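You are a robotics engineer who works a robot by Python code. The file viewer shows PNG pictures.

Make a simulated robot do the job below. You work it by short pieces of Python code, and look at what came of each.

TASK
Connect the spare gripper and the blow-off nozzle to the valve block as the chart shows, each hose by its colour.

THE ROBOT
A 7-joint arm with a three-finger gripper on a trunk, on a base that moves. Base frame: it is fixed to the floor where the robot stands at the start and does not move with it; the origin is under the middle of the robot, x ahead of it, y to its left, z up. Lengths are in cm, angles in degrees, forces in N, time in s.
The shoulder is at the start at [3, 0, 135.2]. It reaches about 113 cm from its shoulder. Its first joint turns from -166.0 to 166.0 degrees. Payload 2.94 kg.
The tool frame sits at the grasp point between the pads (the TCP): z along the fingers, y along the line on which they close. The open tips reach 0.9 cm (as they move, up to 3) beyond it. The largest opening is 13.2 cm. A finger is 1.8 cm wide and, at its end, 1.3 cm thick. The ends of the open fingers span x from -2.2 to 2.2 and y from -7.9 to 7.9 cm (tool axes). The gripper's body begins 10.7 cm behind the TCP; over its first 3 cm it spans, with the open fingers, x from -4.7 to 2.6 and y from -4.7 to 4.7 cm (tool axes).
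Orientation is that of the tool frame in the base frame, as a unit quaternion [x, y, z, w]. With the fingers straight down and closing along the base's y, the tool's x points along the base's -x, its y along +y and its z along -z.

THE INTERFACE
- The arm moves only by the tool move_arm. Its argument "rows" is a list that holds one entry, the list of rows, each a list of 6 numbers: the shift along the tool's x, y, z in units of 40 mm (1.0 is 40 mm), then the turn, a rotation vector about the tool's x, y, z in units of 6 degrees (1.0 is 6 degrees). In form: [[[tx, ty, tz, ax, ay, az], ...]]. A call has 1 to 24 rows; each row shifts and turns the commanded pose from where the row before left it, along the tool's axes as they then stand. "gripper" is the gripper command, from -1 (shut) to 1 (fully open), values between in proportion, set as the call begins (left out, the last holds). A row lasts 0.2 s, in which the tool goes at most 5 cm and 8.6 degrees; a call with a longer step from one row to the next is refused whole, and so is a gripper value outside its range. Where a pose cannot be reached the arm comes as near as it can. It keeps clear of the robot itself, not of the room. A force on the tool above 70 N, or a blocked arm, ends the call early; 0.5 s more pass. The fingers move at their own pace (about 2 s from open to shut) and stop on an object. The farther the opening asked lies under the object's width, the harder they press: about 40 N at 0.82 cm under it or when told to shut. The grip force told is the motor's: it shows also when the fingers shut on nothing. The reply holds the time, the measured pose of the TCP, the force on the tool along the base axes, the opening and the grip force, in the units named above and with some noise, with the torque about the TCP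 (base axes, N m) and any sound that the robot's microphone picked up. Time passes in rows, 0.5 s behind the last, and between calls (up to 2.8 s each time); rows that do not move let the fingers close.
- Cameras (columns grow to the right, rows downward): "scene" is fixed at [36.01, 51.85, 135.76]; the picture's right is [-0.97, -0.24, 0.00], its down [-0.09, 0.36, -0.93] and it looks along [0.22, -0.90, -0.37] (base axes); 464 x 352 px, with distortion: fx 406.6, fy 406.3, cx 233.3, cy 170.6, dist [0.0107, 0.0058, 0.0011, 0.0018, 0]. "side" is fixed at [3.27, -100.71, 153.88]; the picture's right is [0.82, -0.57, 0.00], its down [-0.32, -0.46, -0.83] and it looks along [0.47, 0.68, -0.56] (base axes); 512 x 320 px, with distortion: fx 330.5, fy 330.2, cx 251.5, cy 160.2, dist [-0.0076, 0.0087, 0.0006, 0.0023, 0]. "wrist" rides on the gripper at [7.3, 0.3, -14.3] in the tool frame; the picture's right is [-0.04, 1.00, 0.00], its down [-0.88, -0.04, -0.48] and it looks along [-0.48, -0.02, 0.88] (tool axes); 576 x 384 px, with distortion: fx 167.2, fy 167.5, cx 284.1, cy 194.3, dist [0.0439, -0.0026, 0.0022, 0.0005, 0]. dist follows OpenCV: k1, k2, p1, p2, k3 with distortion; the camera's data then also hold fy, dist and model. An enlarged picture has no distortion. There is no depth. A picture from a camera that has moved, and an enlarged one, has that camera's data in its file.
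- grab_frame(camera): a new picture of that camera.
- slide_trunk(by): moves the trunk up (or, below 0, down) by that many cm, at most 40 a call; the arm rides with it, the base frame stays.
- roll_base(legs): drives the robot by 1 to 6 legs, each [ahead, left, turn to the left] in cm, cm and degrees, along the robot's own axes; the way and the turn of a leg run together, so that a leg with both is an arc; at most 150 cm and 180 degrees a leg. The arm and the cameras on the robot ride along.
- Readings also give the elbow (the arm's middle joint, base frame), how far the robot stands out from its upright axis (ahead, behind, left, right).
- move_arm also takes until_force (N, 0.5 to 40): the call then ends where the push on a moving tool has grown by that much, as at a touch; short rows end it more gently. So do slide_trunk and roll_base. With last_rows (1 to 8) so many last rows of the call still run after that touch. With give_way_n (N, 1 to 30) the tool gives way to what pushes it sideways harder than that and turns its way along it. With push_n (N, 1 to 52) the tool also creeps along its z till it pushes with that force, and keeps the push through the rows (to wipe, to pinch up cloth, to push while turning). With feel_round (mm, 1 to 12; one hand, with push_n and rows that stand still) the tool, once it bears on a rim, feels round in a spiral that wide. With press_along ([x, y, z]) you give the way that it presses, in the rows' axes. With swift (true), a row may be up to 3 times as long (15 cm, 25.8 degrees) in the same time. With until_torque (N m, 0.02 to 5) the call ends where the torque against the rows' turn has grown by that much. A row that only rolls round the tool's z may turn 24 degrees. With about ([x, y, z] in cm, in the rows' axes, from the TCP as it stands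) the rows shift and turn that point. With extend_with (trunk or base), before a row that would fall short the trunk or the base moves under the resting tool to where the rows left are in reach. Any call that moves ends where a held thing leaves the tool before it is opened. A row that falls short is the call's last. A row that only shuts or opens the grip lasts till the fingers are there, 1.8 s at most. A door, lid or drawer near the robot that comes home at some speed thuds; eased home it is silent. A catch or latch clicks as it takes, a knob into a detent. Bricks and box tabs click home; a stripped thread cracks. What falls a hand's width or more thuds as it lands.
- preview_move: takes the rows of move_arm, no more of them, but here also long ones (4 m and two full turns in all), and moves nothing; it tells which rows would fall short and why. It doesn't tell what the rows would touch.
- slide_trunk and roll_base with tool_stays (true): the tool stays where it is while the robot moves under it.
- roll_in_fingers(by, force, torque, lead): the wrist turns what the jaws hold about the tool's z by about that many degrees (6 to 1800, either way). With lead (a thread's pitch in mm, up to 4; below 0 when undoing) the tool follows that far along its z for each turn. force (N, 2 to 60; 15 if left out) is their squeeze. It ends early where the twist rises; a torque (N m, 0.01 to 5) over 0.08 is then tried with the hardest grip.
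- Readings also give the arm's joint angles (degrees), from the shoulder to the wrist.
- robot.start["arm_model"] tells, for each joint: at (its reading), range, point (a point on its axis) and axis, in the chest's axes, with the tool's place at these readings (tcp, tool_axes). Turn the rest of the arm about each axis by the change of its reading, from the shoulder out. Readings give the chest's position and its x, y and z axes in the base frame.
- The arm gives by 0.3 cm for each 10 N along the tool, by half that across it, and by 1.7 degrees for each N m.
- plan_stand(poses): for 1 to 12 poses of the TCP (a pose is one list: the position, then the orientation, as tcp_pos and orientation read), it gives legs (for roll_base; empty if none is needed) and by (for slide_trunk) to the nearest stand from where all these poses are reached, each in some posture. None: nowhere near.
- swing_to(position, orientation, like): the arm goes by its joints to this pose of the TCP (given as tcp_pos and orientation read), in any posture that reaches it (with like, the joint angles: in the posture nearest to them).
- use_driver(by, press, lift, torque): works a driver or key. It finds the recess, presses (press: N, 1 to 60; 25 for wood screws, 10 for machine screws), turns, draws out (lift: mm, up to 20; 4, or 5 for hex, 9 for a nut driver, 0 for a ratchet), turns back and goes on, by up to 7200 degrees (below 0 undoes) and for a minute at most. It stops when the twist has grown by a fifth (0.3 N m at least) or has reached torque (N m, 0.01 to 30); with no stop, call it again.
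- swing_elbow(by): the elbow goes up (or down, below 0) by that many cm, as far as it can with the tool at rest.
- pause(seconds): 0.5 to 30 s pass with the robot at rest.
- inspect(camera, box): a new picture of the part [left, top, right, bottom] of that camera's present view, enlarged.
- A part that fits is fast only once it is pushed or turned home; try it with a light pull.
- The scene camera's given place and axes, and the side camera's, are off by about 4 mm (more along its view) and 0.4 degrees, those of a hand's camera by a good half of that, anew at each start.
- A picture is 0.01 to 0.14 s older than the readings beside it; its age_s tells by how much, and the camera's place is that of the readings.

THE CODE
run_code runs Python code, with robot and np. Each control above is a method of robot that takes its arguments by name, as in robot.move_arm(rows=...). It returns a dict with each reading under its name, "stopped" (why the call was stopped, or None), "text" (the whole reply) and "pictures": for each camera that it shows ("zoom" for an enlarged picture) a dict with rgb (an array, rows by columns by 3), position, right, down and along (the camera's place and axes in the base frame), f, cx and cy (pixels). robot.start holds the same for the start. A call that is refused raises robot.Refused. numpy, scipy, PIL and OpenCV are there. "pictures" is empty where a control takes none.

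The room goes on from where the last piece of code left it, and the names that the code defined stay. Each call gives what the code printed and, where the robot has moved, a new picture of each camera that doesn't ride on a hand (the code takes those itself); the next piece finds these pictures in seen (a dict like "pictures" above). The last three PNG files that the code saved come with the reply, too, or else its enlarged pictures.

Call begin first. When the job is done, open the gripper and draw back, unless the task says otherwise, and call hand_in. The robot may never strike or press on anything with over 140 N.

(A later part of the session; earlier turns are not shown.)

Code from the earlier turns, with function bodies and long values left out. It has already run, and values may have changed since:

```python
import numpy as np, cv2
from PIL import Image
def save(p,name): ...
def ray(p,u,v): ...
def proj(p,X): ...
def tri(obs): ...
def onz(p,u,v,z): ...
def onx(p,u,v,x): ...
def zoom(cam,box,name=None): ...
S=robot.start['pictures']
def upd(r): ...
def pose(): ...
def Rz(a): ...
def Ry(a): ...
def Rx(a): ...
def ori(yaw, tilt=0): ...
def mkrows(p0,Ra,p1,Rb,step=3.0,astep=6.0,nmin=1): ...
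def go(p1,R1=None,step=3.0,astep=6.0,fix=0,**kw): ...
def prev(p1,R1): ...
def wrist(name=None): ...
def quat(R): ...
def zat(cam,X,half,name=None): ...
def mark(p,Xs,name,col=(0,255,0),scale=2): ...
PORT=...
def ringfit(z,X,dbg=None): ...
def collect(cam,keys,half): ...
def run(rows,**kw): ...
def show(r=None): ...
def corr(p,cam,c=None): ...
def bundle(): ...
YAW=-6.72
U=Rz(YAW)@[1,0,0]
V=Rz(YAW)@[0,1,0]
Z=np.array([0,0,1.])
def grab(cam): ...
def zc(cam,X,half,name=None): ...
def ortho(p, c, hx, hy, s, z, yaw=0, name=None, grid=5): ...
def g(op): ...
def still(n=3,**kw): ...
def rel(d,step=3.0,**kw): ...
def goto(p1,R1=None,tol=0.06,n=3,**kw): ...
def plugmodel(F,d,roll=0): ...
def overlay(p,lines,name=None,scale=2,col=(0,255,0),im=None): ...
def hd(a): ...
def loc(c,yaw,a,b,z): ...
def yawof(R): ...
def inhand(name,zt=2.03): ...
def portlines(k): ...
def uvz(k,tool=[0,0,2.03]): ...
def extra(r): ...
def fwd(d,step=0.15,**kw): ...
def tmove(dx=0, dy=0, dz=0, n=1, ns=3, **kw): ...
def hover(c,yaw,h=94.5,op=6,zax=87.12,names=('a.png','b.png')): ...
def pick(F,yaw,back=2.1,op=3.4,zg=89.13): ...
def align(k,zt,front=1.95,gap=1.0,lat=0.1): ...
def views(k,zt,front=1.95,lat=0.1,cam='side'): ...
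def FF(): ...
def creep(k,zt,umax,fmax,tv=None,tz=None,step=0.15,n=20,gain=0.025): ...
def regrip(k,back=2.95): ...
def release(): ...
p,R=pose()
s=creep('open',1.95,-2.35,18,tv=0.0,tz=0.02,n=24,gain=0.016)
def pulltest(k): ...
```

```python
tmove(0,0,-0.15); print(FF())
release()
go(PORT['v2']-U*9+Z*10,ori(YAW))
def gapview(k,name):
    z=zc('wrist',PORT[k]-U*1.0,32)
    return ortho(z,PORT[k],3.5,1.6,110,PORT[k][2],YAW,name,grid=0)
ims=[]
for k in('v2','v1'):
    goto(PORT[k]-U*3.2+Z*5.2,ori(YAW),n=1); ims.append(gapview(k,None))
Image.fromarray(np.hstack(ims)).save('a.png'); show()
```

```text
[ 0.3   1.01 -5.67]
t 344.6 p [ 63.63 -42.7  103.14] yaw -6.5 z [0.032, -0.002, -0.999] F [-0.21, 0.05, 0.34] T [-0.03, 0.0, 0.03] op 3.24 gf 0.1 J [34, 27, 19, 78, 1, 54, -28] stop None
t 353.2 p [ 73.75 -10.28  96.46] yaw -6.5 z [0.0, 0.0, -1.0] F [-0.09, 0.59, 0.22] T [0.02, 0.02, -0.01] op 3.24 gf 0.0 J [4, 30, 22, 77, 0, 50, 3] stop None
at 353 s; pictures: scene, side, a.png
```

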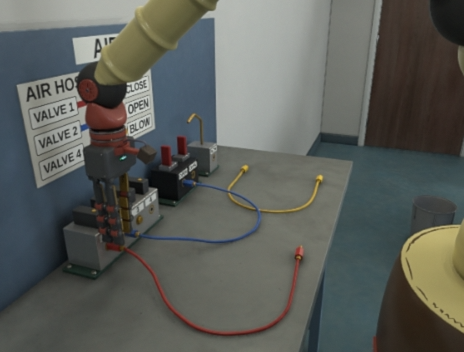

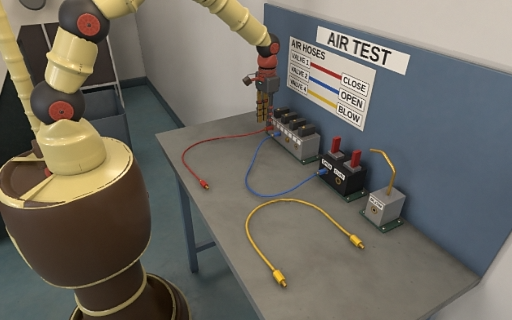

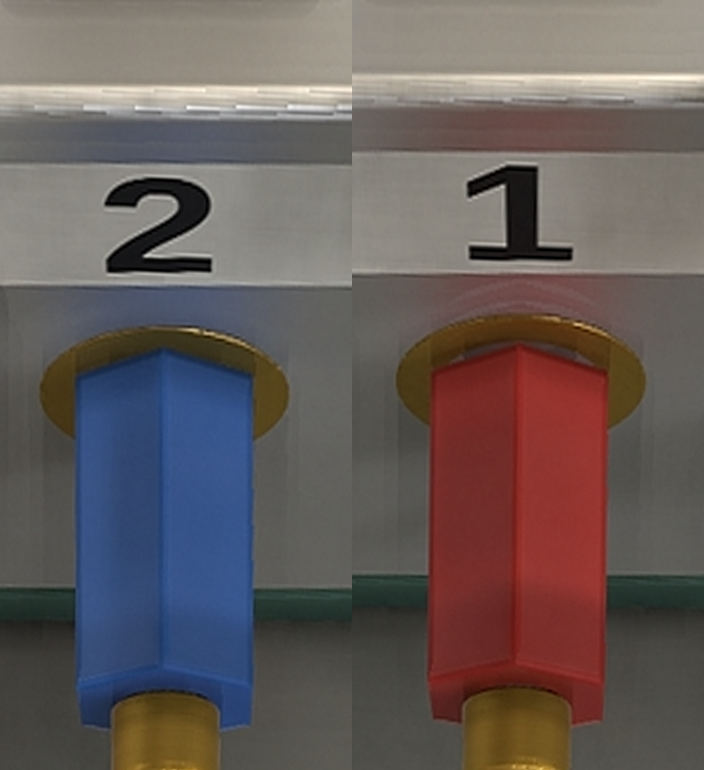

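```python
go(PORT['v1']-U*2.85+Z*2.1-V*0.03,ori(YAW,2),step=0.6,until_force=5)
goto(PORT['v1']-U*2.8+Z*1.95-V*0.03,ori(YAW,2),n=2); print(uvz('v1',[0,0,1.95]),FF())
still(1,gripper=g(0.6)); still(3); print('gripped',uvz('v1',[0,0,1.95]),FF())
creep('v1',1.95,-2.35,17,n=10,gain=0.012)
f=FF(); tmove(max(-0.6,0.028*f[0]),0,0,n=2); print(FF())
still(1,gripper=g(3.2)); still(2)
tmove(-0.4,0,0,ns=0); tmove(0,0,3.2,n=3); gapview('v1','a.png')
tmove(-6,0,6,n=4); show()
go([45,-20,102],ori(-90),astep=8)
zr=hover([39.5,-23.0],-90,names=('c.png','b.png'))
```

```text
[-2.74 -0.17 -0.14] [-0.31 -0.09 -0.09]
gripped [-2.75 -0.14 -0.02] [0.44 0.92 0.09]
[-2.75 -0.14 -0.01] F [-3.01  1.14  0.2 ] T [0.04, 0.01, 0.08]
[-2.75 -0.12 -0.01] F [-5.21  0.71  1.9 ] T [0.02, 0.05, 0.09]
[-2.74 -0.13  0.  ] F [-8.42  1.04  2.43] T [0.03, 0.09, 0.01]
[-2.72 -0.1   0.01] F [-10.2    0.28   3.65] T [0.04, 0.1, 0.02]
[-2.71 -0.11  0.  ] F [-12.39  -0.14   4.19] T [-0.02, 0.08, -0.01]
[-2.71 -0.11  0.01] F [-15.04   0.76   3.33] T [0.05, 0.17, 0.05]
[-2.7 -0.1 -0. ] F [-20.58  -0.61   4.43] T [0.04, 0.31, 0.05]
[-8.   -0.35  1.52]
t 372.3 p [ 67.97  -9.42 102.29] yaw -6.7 z [0.034, -0.004, -0.999] F [-0.38, -0.17, 0.16] T [-0.02, -0.02, 0.03] op 3.23 gf 0.0 J [4, 18, 24, 88, 0, 48, 3] stop None
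t 377.6 p [ 39.56 -20.94  94.58] yaw -90.2 z [-0.001, -0.001, -1.0] F [-0.06, 0.18, 0.15] T [-0.04, 0.03, -0.01] op 6.04 gf 0.1 J [26, -6, 38, 122, 0, 27, 65] stop None
at 378 s; pictures: scene, side, a.png, b.png, c.png
```

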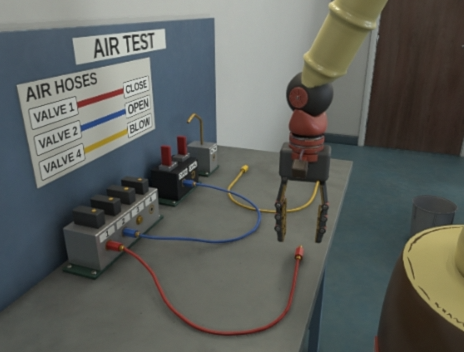

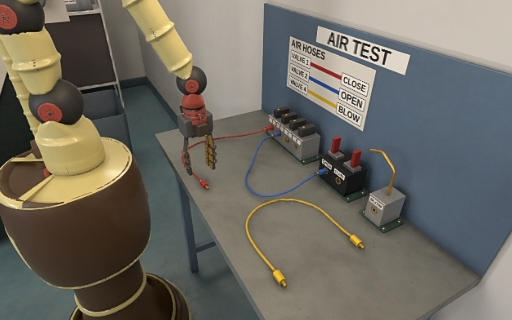

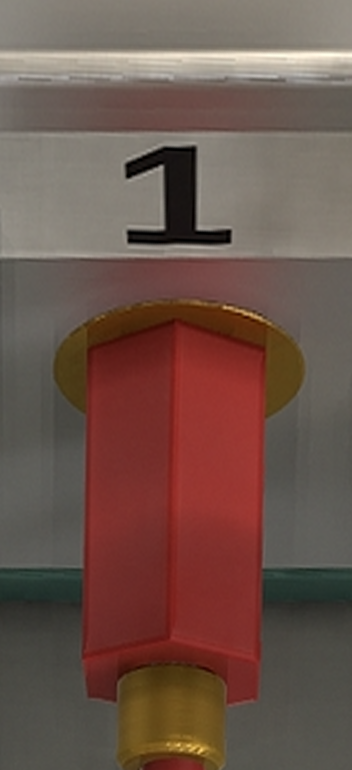

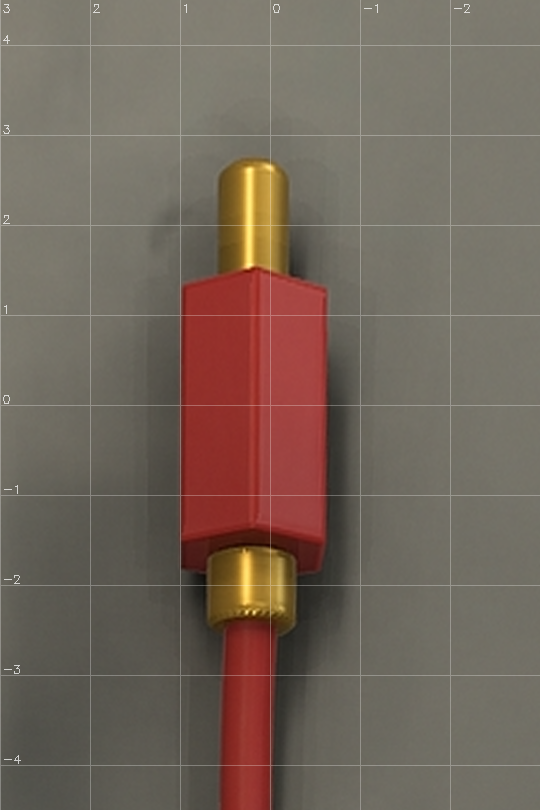

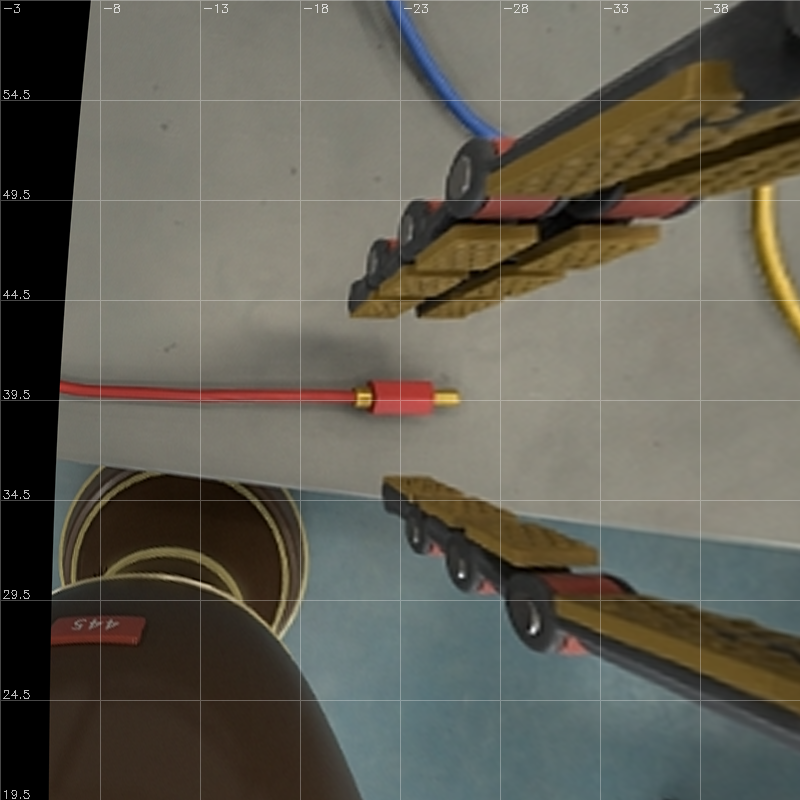

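```python
go([48,-30,104],ori(-90))
r=upd(robot.roll_base(legs=[[-3,-34,0]],tool_stays=True)); show(); print(r['robot x, y, heading'],r['stopped'])
go([58,-60,102],ori(-95))
zr=hover([61.2,-67.3],-95)
zn=zc('side',[72,-62,102],35,'c.png')
```

```text
t 386.8 p [ 47.99 -30.64 103.95] yaw -89.7 z [0.003, 0.003, -1.0] F [0.3, 0.1, 0.9] T [0.01, 0.02, -0.01] op 6.04 gf 0.1 J [-12, -3, 29, 110, 0, 43, 102] stop None
[1.82, -40.76, 0.7] None
t 393.2 p [ 61.38 -65.35  94.69] yaw -94.8 z [-0.002, -0.004, -1.0] F [0.03, 0.32, 0.05] T [0.0, 0.02, 0.0] op 6.04 gf 0.0 J [24, 24, 27, 84, 0, 44, 71] stop None
at 393 s; pictures: scene, side, b.png, a.png, c.png
```

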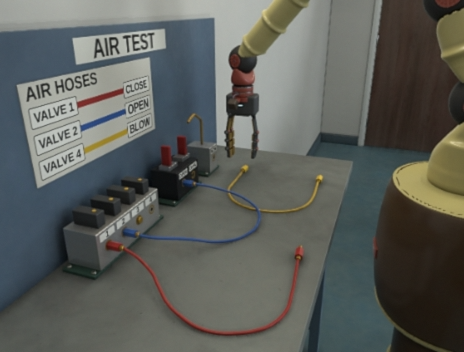

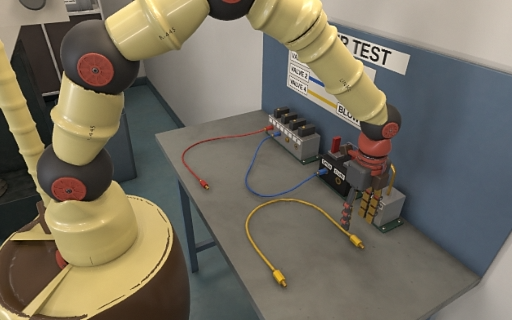

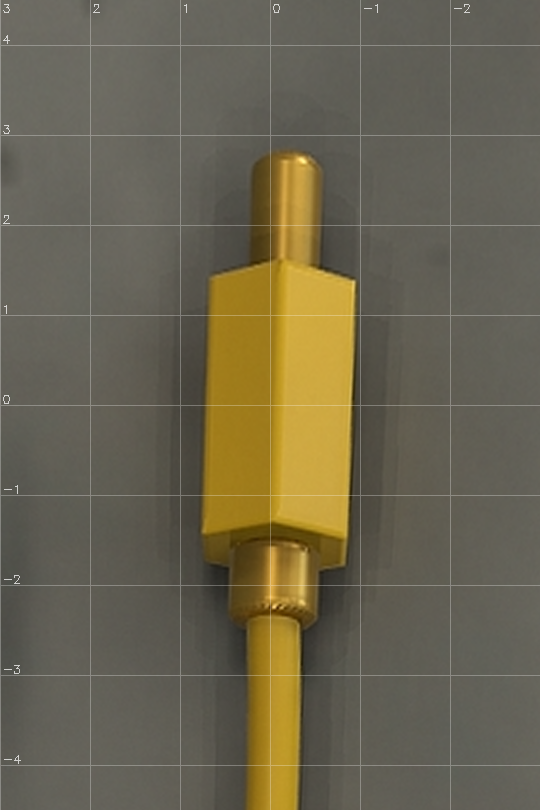

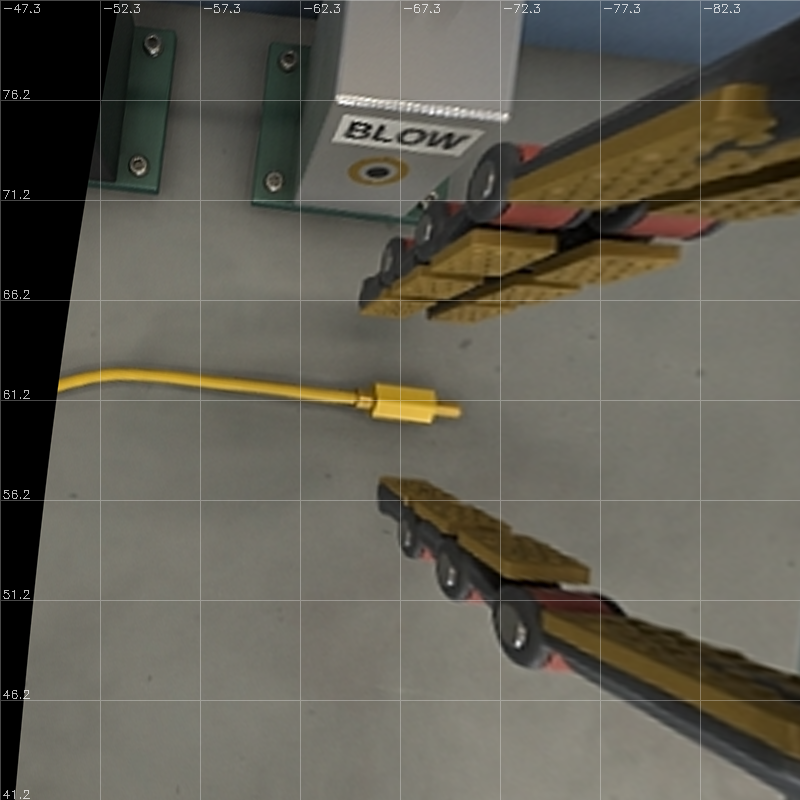

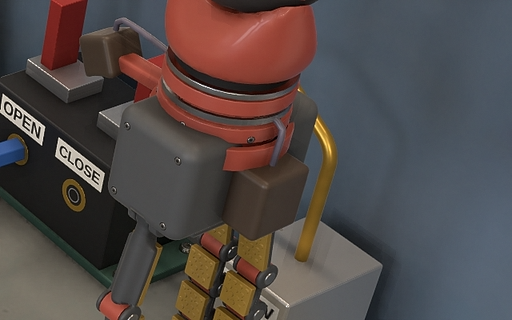

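```python
Sc,Sd=corr(S['scene'],'scene'),corr(S['side'],'side')
for a,b in [((188,122),(371,150)),((194,115),(382,152)),((200,120),(394,170)),((202,144),(390,194)),((165,148),(337,139)),((181,138),(357,151))]:
    X,e=tri([(Sc,*a),(Sd,*b)]); d=X-PORT['blow']; print(X,e,'uvz rel blow',np.array([d@U,d@V,d[2]]))
F=loc([61.2,-67.3],-95,1.22,-0.14,87.12)
pick(F,-96.8,back=2.5);
```

```text
[ 75.62 -56.07 104.7 ] [0.01, 0.01] uvz rel blow [ 4.01  8.89 13.49]
[ 75.05 -59.69 106.03] [0.14, 0.14] uvz rel blow [ 3.87  5.22 14.81]
[ 74.76 -64.5  103.17] [0.02, 0.02] uvz rel blow [ 4.15  0.41 11.96]
[ 74.75 -65.3   95.3 ] [0.24, 0.24] uvz rel blow [ 4.24 -0.38  4.08]
[ 77.38 -42.51 101.12] [0.01, 0.01] uvz rel blow [ 4.17 22.55  9.91]
[ 76.24 -51.23 101.44] [0.18, 0.18] uvz rel blow [ 4.07 13.76 10.23]
t 400.6 p [ 61.14 -66.02  88.97] yaw -96.8 z [0.0, 0.003, -1.0] F [0.48, 0.21, 0.07] T [-0.03, 0.01, 0.0] op 3.44 gf 0.1 J [25, 28, 30, 83, 0, 39, 72] stop None
at 401 s; pictures: scene, side, b.png
```

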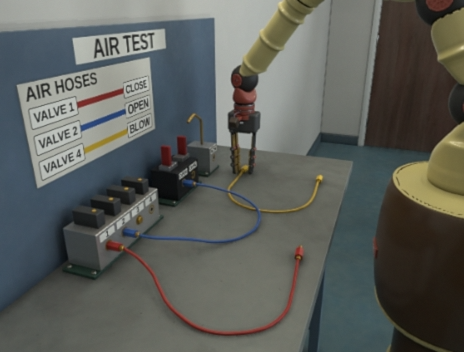

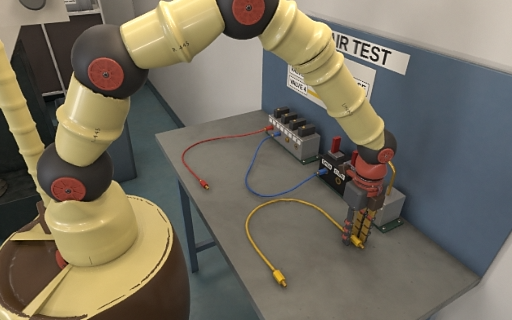

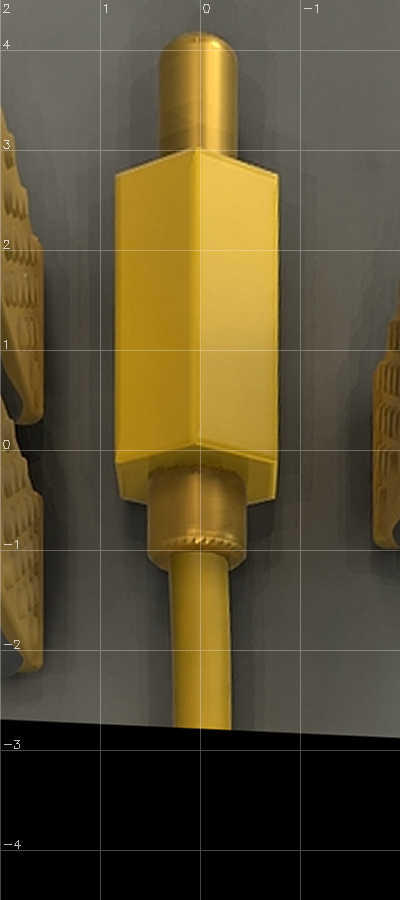

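```python
tmove(0,0,0.12)
still(1,gripper=g(0.6)); still(2); show()
p,R=pose(); zt=p[2]-87.12; print(zt)
inhand('b.png',zt)
go(p+[0,0,4],step=1.5)
go([58,-58,102],ori(-70),step=2,astep=6)
go([58,-42,105],ori(-20),step=2,astep=6)
go([62,-28,100],ori(YAW),step=2,astep=6); show()
ortho(grab('scene'),[55,-35],30,40,11,86.8,0,'a.png');
```

```text
t 403.4 p [ 61.13 -66.01  89.28] yaw -96.8 z [0.001, -0.001, -1.0] F [-0.4, -0.31, -0.03] T [0.01, -0.02, -0.02] op 1.79 gf 39.1 J [25, 28, 30, 83, 0, 39, 73] stop None
2.1599999999999966
t 411.3 p [ 62.07 -27.71 100.02] yaw -6.7 z [-0.002, 0.002, -1.0] F [-0.4, -0.4, -1.7] T [0.0, -0.02, -0.05] op 1.83 gf 38.5 J [-12, 17, 27, 89, 0, 47, 19] stop None
at 411 s; pictures: scene, side, b.png, a.png
```

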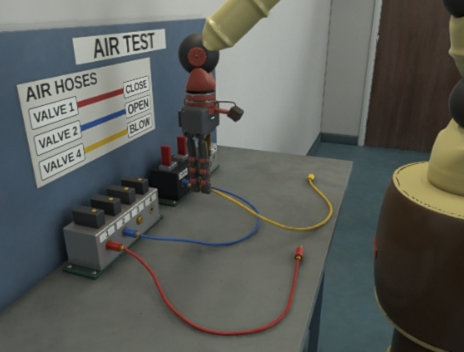

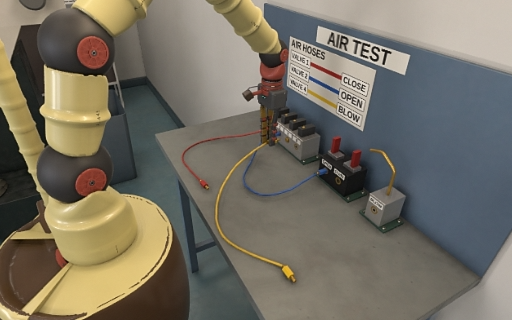

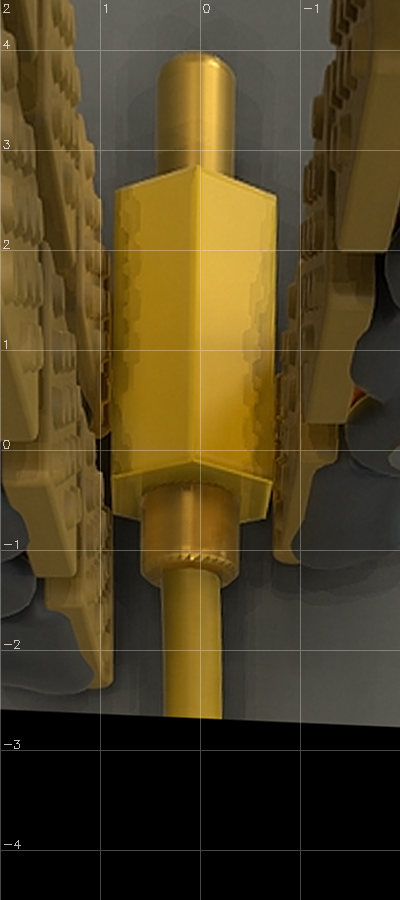

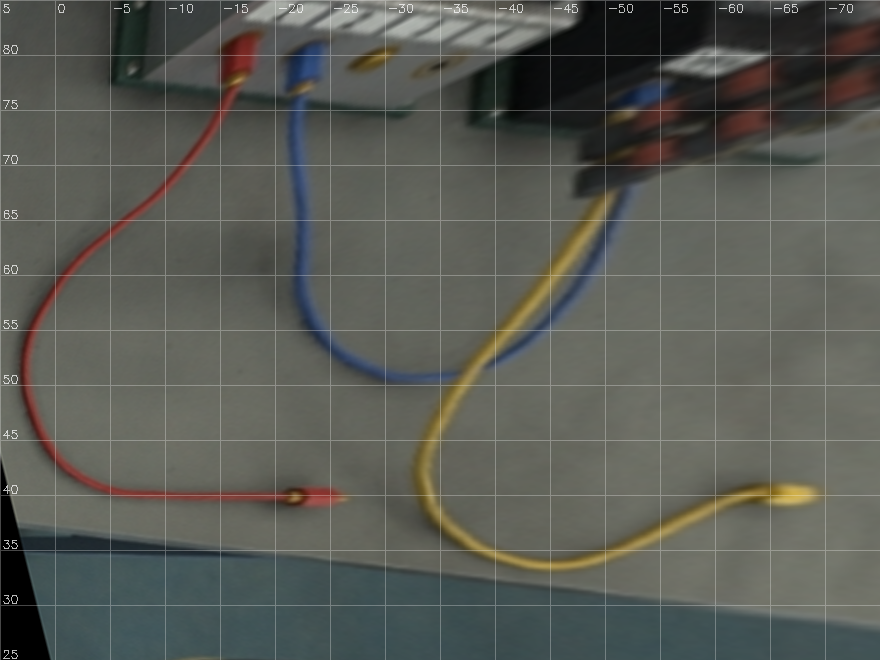

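```python
go(PORT['v4']-U*7.5+Z*5,ori(YAW),step=1.5,astep=4)
align('v4',2.15,front=2.35,lat=0.05); views('v4',2.15,front=2.35,lat=0.05,cam='scene')
```

```text
t 416.2 p [ 70.18 -26.41  93.32] yaw -6.5 z [0.0, 0.0, -1.0] F [0.04, 0.01, -0.4] T [0.0, -0.01, 0.02] op 1.83 gf 38.8 J [-12, 32, 25, 75, 0, 48, 19] stop None
[-4.88 -0.06 -0.03]
at 416 s; pictures: scene, side, a.png, b.png, c.png
```

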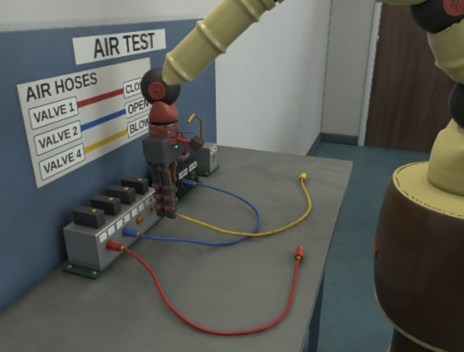

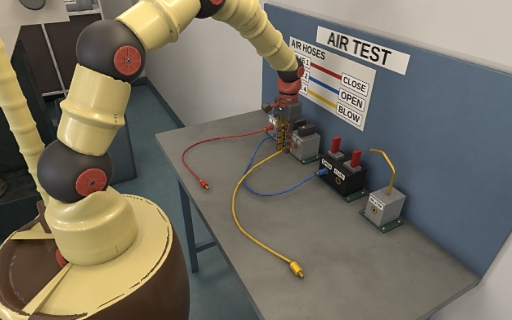

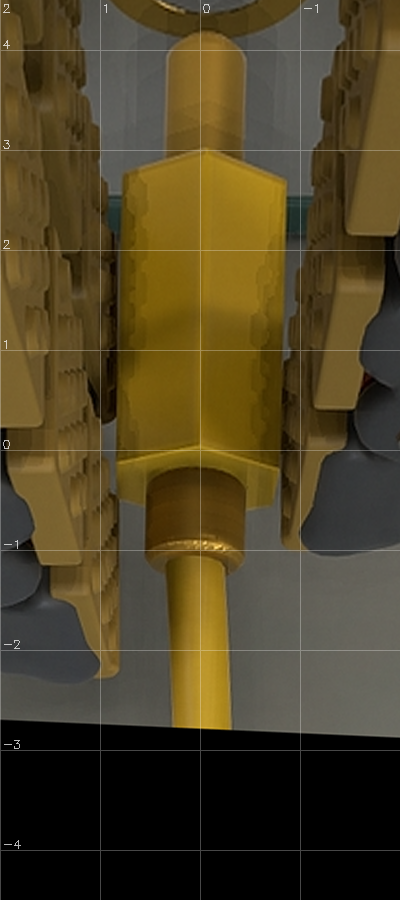

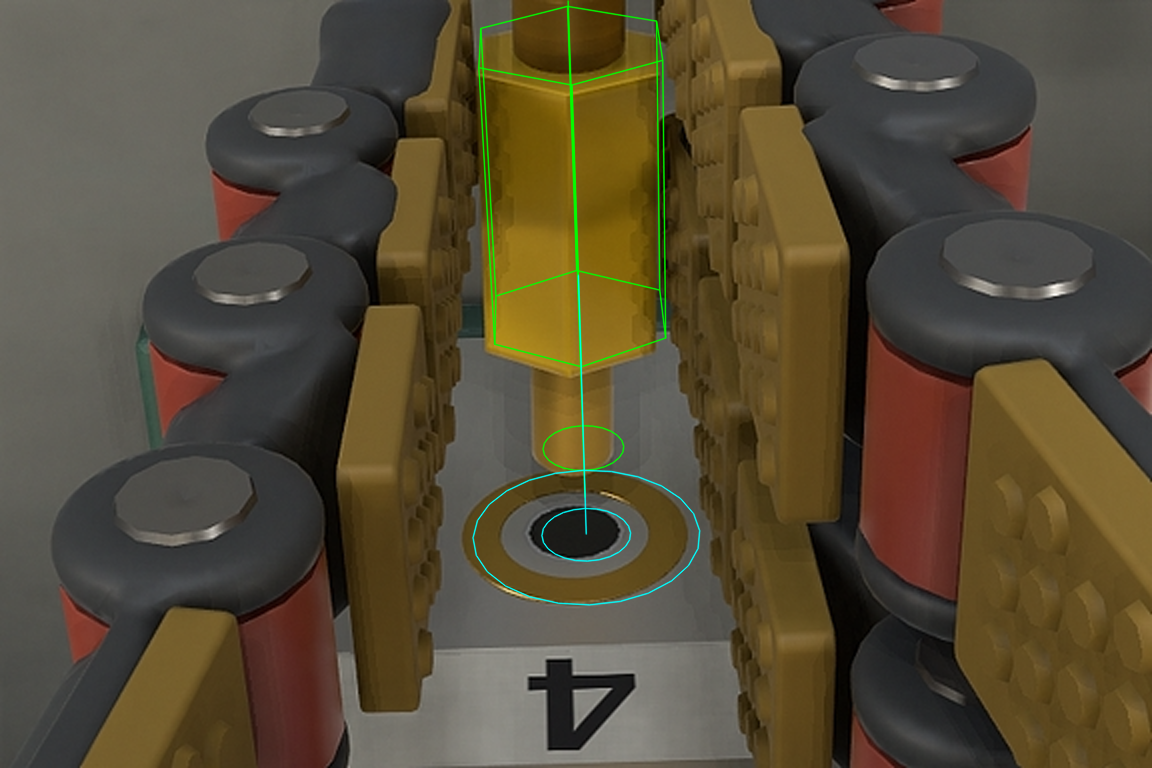

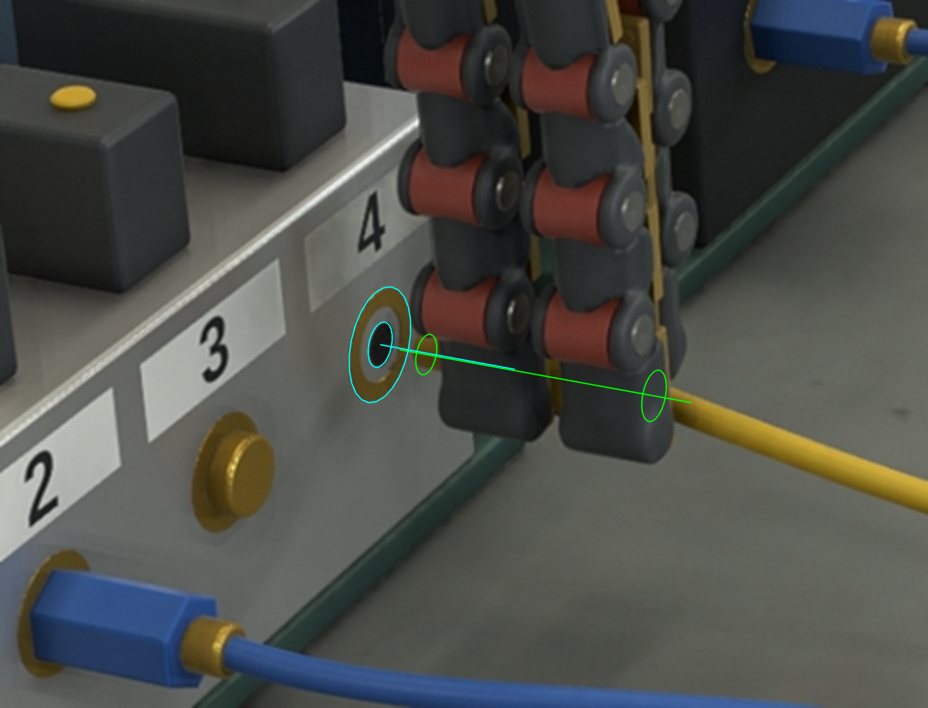

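```python
tmove(0.45,0,0); print(uvz('v4',[0,0,2.15]))
s=creep('v4',2.15,-3.5,5,tv=-0.04,tz=0.0,n=10)
p,R=pose(); zc('wrist',p+R@[-3,0,2],32,'a.png')
if uvz('v4',[0,0,2.15])[0]>-3.62:
    s=creep('v4',2.15,-2.25,17,n=16,gain=0.016); print('snap',s)
    inhand('b.png',2.15)
```

```text
[-4.42  0.06 -0.  ]
[-4.3  -0.02  0.13] F [-0.48 -0.35 -0.14] T [-0.03, -0.01, 0.04]
[-4.18  0.01  0.06] F [-0.06  0.17 -0.25] T [-0.01, 0.01, 0.0]
[-4.18 -0.05  0.05] F [-0.34  0.05 -0.43] T [0.05, 0.02, 0.0]
[-3.9   0.   -0.07] F [-0.13  0.32  0.17] T [0.01, -0.05, 0.03]
[-3.82 -0.05 -0.05] F [ 0.07  0.2  -0.13] T [-0.02, 0.0, 0.01]
[-3.65 -0.06 -0.01] F [-1.54  2.95 -0.64] T [0.04, 0.06, 0.06]
[-3.5  -0.01  0.04] F [-3.76  0.04  0.17] T [0.03, 0.09, 0.0]
[-3.43  0.12 -0.11] F [-4.9  -0.7   0.76] T [-0.02, 0.1, 0.0]
[-3.17  0.09 -0.07] F [-2.95  0.88  0.38] T [0.02, 0.04, 0.04]
[-3.06  0.07 -0.02] F [-4.86 -0.1   0.8 ] T [0.03, 0.09, -0.02]
[-3.02  0.07 -0.01] F [-5.92 -0.48  1.07] T [-0.01, 0.06, -0.03]
[-3.04 -0.07 -0.11] F [-8.    1.04 -0.17] T [0.06, 0.16, 0.08]
[-3.02 -0.07 -0.1 ] F [-9.04  1.18 -0.16] T [0.08, 0.19, 0.06]
[-2.9  -0.05  0.04] F [-10.89   1.13   0.33] T [0.02, 0.2, 0.03]
[-2.65 -0.02 -0.03] F [-11.2   -0.6    2.41] T [-0.04, 0.15, -0.03]
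   EXTRA {'heard': 'snap'}
[-2.59 -0.06 -0.04] F [-10.31  -0.95  -0.31] T [0.07, 0.26, -0.01]
[-2.58 -0.07 -0.04] F [-13.56  -0.38   1.98] T [0.0, 0.19, 0.05]
[-2.58 -0.07 -0.03] F [-16.18  -0.65   1.4 ] T [0.01, 0.25, 0.03]
[-2.58 -0.08 -0.03] F [-19.13   0.44   1.82] T [0.02, 0.31, 0.11]
snap True
at 434 s; pictures: scene, side, a.png, b.png
```

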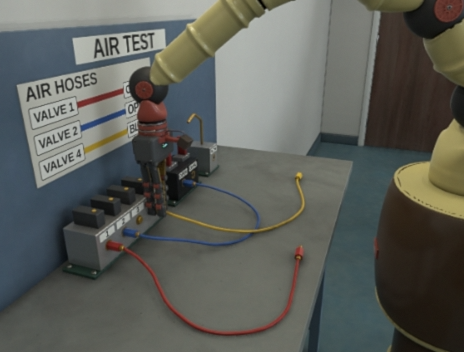

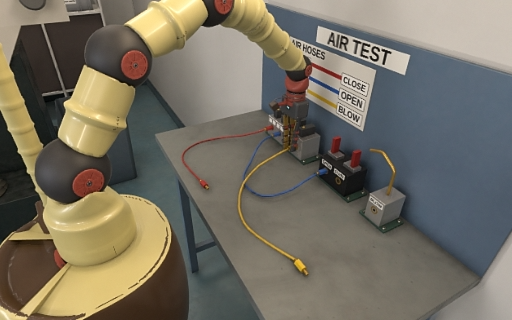

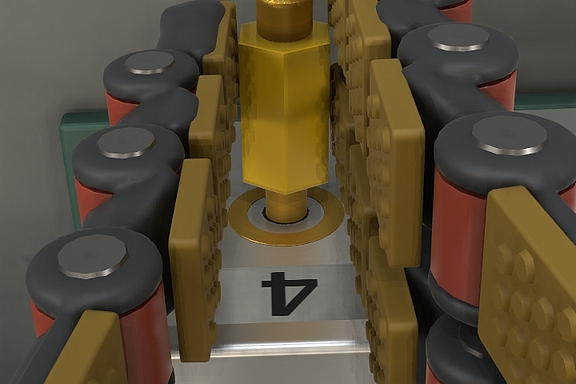

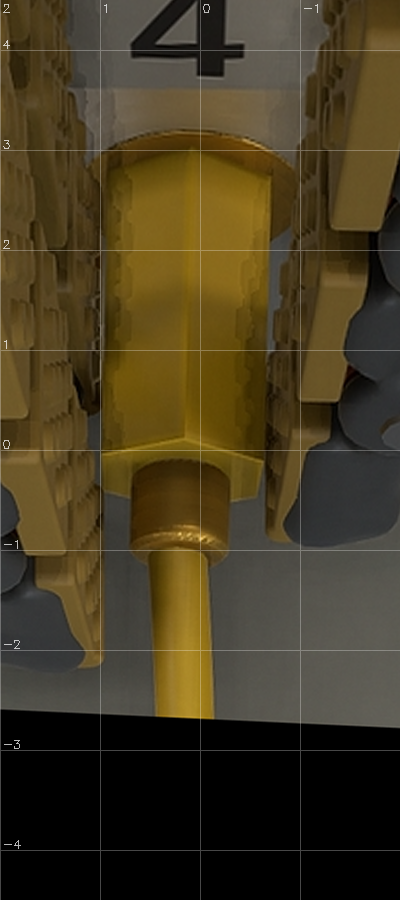

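```python
pulltest('v4')
still(1,gripper=g(3.2)); still(2)
tmove(-0.4,0,0,ns=0); tmove(0,0,3.2,n=3); gapview('v4','c.png')
tmove(-6,0,6,n=4); show()
sc=grab('scene'); sd=grab('side')
X,e=tri([(sc,298,176),(sd,300,266)]); print(X,e)
go([50,-55,103],ori(-60),astep=8); go([X[0],X[1]+2,100],ori(-95),astep=8)
YB=[round(X[0],1),round(X[1],1)]
zr=hover(YB,-95)
```

```text
relaxed [-2.57 -0.06  0.15] [-10.64  -0.46   1.47]
pull [-2.57 -0.06  0.14] [-8.89 -0.5   0.4 ]
pull [-2.57 -0.07  0.13] [-4.06 -1.75 -1.17]
pull [-2.57 -0.06  0.13] [-0.65 -2.   -4.39]
pull [-2.58 -0.06  0.13] [-0.07 -2.64 -4.12]
pull [-2.57 -0.06  0.12] [ 1.82 -2.3  -4.64]
pull [-2.58 -0.06  0.12] [ 4.33 -1.51 -5.1 ]
[ 0.52 -2.75 -4.14]
t 447.4 p [ 66.17 -25.95 102.87] yaw -6.7 z [0.004, -0.0, -1.0] F [-0.54, -0.26, 0.27] T [-0.02, -0.02, -0.01] op 3.15 gf 0.1 J [-13, 21, 24, 82, 0, 53, 20] stop None
[ 43.63 -64.69  87.24] [0.19, 0.19]
t 455.1 p [ 43.9  -62.77  94.55] yaw -94.8 z [0.0, 0.0, -1.0] F [0.21, 0.12, -0.06] T [-0.03, 0.0, 0.04] op 6.04 gf 0.0 J [30, 3, 37, 108, 0, 32, 65] stop None
at 455 s; pictures: scene, side, c.png, b.png, a.png
```

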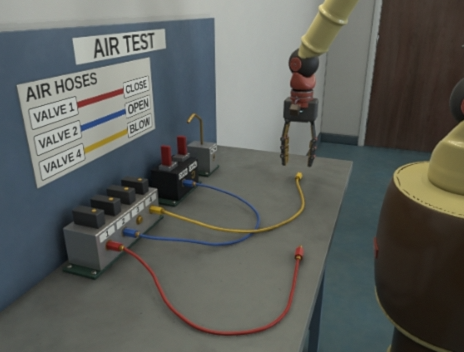

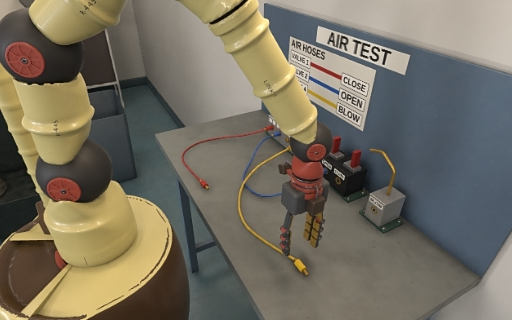

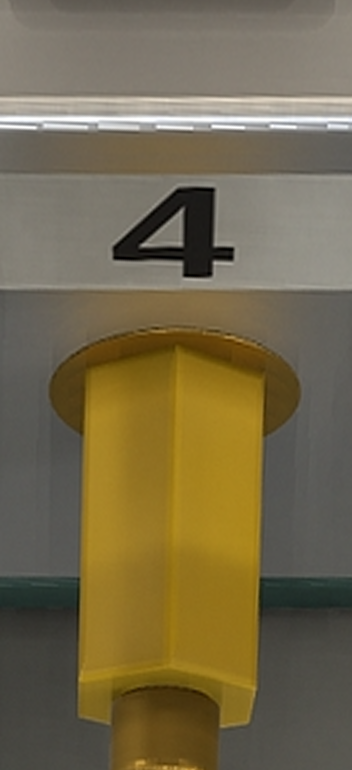

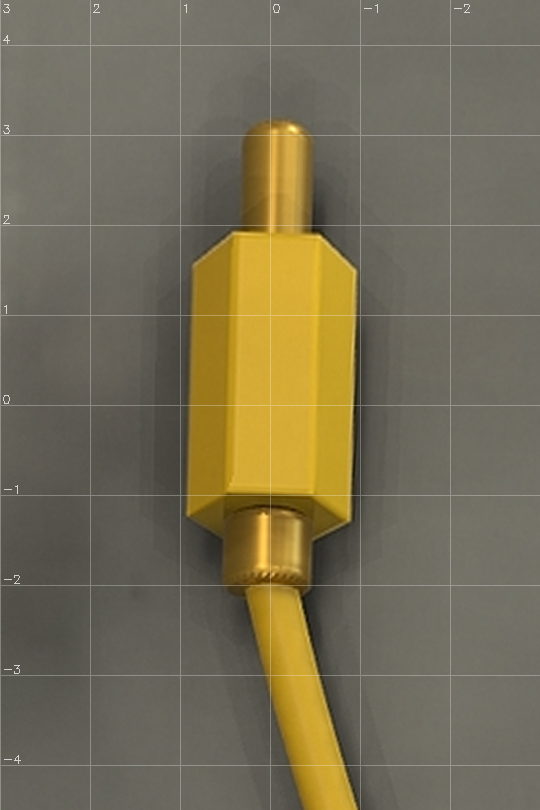

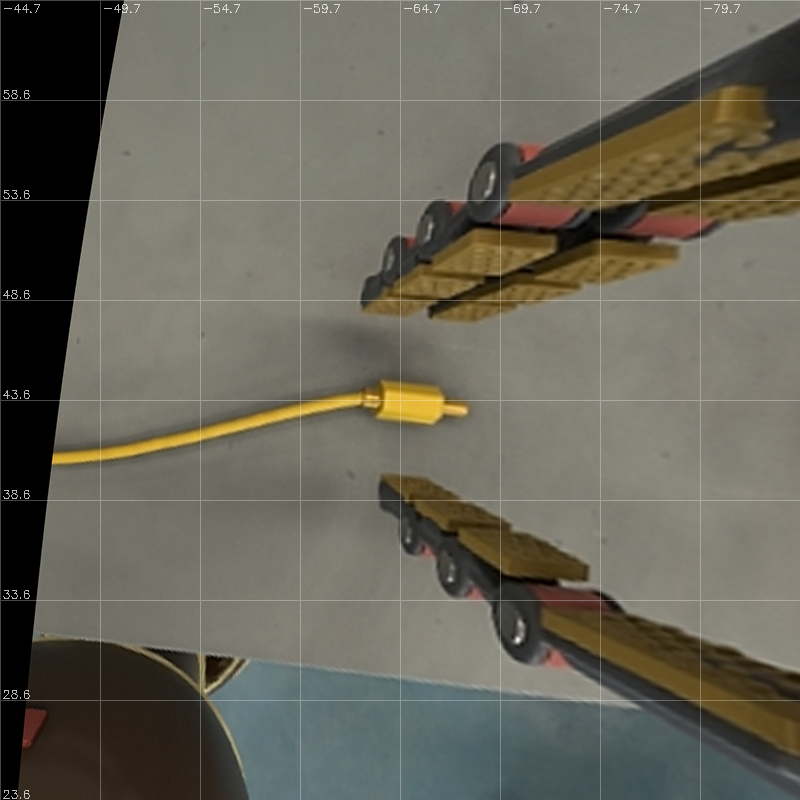

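```python
F=loc(YB,-95,1.53,-0.05,87.12)
pick(F,-96.3,back=2.5);
still(1,gripper=g(0.6)); still(2); show()
p,R=pose(); zt=p[2]-87.12; print(zt)
inhand('a.png',zt)
```

```text
t 462.6 p [ 43.75 -63.82  89.34] yaw -96.2 z [-0.001, 0.004, -1.0] F [0.05, -0.41, -0.01] T [0.0, 0.0, 0.03] op 3.44 gf 0.2 J [32, 8, 40, 105, 0, 27, 65] stop None
t 464.3 p [ 43.62 -63.82  89.25] yaw -96.2 z [-0.003, 0.006, -1.0] F [0.2, 0.18, 0.02] T [-0.01, 0.0, 0.0] op 1.82 gf 40.2 J [32, 9, 40, 105, 0, 27, 65] stop None
2.1299999999999955
at 464 s; pictures: scene, side, b.png, a.png
```

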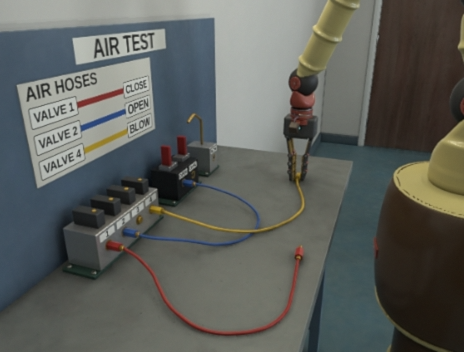

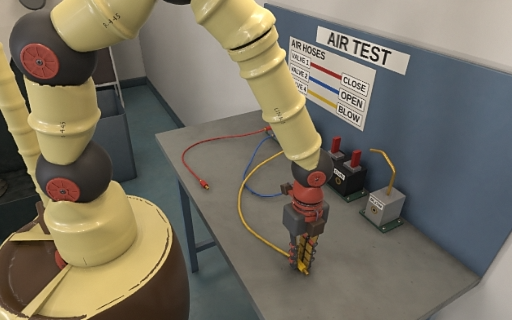

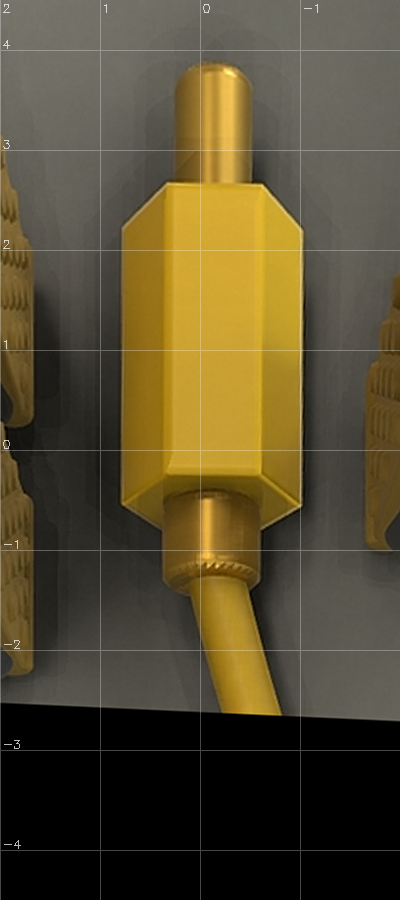

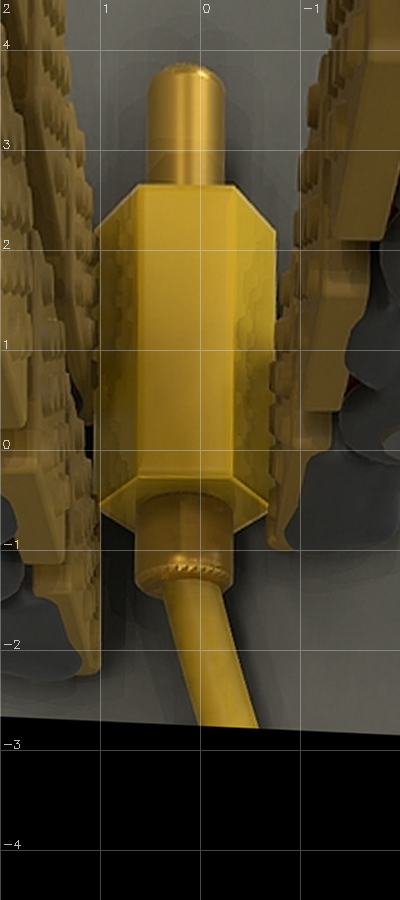

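```python
p,R=pose()
go(p+[0,0,4],step=1.5)
go([50,-64,97],ori(-50),step=2,astep=6)
go(PORT['blow']-U*10+Z*4,ori(YAW),step=2,astep=6)
align('blow',2.13,front=2.2,lat=0.1); views('blow',2.13,front=2.2,lat=0.1,cam='side')
```

```text
t 474.0 p [ 65.98 -64.01  93.44] yaw -6.3 z [0.0, 0.006, -1.0] F [0.13, 0.03, -0.53] T [-0.01, -0.02, -0.01] op 1.82 gf 39.9 J [22, 29, 27, 77, 1, 47, -15] stop None
[-4.63 -0.12  0.1 ]
at 474 s; pictures: scene, side, a.png, b.png, c.png
```

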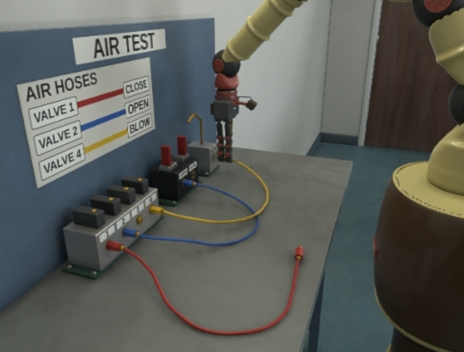

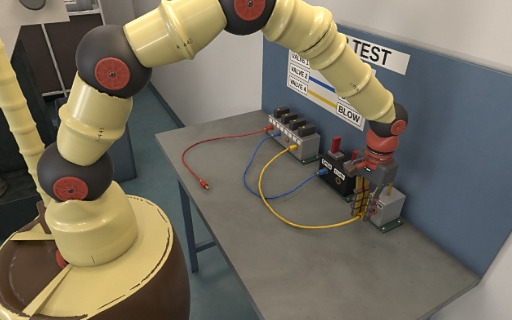

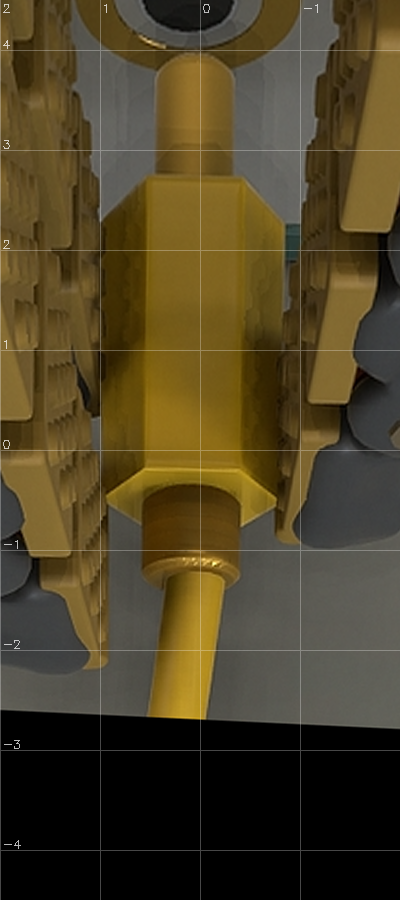

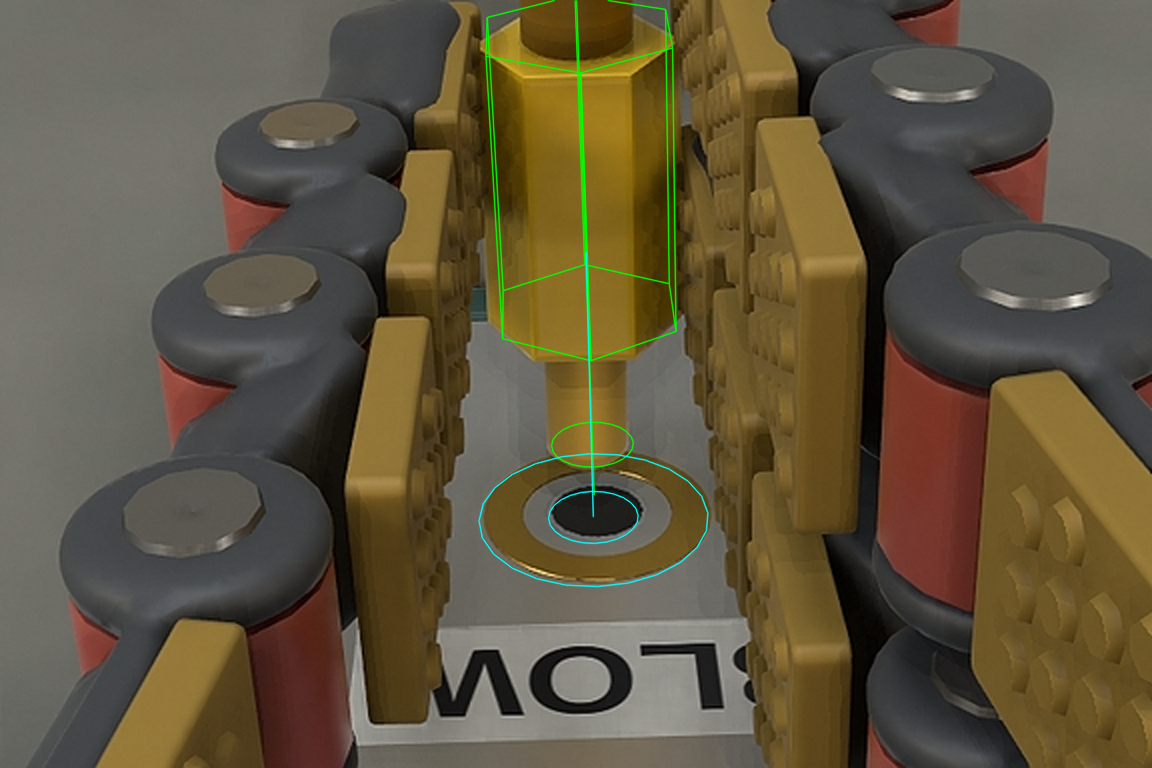

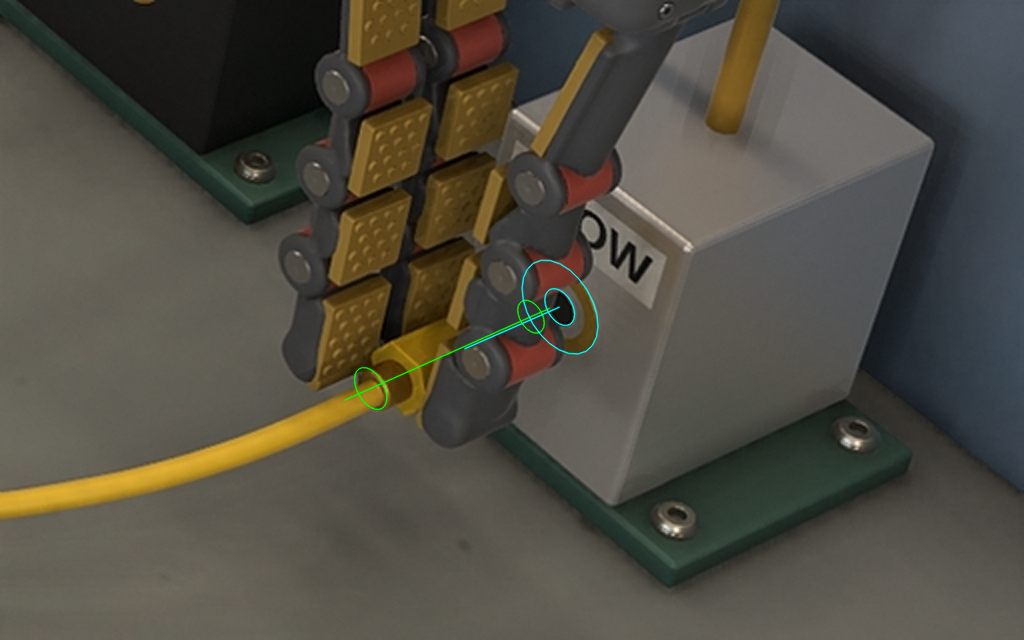

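```python
tmove(0.45,0.07,-0.08); print(uvz('blow',[0,0,2.13]))
s=creep('blow',2.13,-3.35,5,tv=-0.05,tz=0.0,n=10)
p,R=pose(); zc('wrist',p+R@[-3,0,2],32,'a.png')
if uvz('blow',[0,0,2.13])[0]>-3.5:
    s=creep('blow',2.13,-2.25,16,n=16,gain=0.016); print('snap',s)
    inhand('b.png',2.13)
    zc('scene',PORT['blow']+Z*9,40,'c.png')
```

```text
[-4.18 -0.16 -0.05]
[-3.93 -0.17 -0.2 ] F [-0.13  0.35 -0.47] T [0.01, 0.0, -0.02]
[-3.93 -0.03  0.07] F [-0.08 -0.11  0.04] T [-0.02, -0.01, 0.0]
[-3.56 -0.08 -0.01] F [-0.13 -0.03 -0.2 ] T [0.02, -0.03, -0.01]
[-3.5  -0.09 -0.11] F [-0.32  0.22 -0.42] T [0.01, 0.01, -0.04]
[-3.45 -0.08 -0.11] F [-1.44 -0.34 -0.12] T [-0.02, -0.04, -0.04]
[-3.39  0.09  0.06] F [-3.31  0.27 -1.78] T [0.02, 0.07, 0.01]
[-3.29  0.07  0.09] F [-4.74  0.97 -1.51] T [0.06, 0.13, 0.0]
[-3.04 -0.05 -0.01] F [-2.81  1.22 -1.83] T [0.01, 0.14, 0.01]
[-2.98 -0.03 -0.01] F [-4.48  0.79 -1.16] T [0.04, 0.17, -0.01]
[-2.94 -0.02 -0.01] F [-5.74 -0.66  0.66] T [-0.06, 0.11, -0.08]
[-2.88 -0.   -0.03] F [-6.88 -2.97  0.03] T [-0.03, 0.17, -0.1]
[-2.8   0.06  0.07] F [-10.43  -1.85   2.23] T [-0.03, 0.18, -0.07]
[-2.67 -0.04  0.05] F [-12.17   0.08   2.39] T [0.05, 0.2, 0.02]
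   EXTRA {'heard': 'snap'}
[-2.28  0.07  0.01] F [-10.29   0.89   1.97] T [0.02, 0.16, 0.04]
[-2.27  0.07  0.01] F [-12.38   0.57   0.55] T [0.01, 0.08, 0.02]
[-2.28  0.07  0.01] F [-15.5    1.32   1.74] T [-0.06, 0.04, 0.03]
[-2.26  0.08  0.01] F [-20.83   0.21   2.76] T [0.0, -0.04, 0.05]
snap True
at 490 s; pictures: scene, side, a.png, b.png, c.png
```

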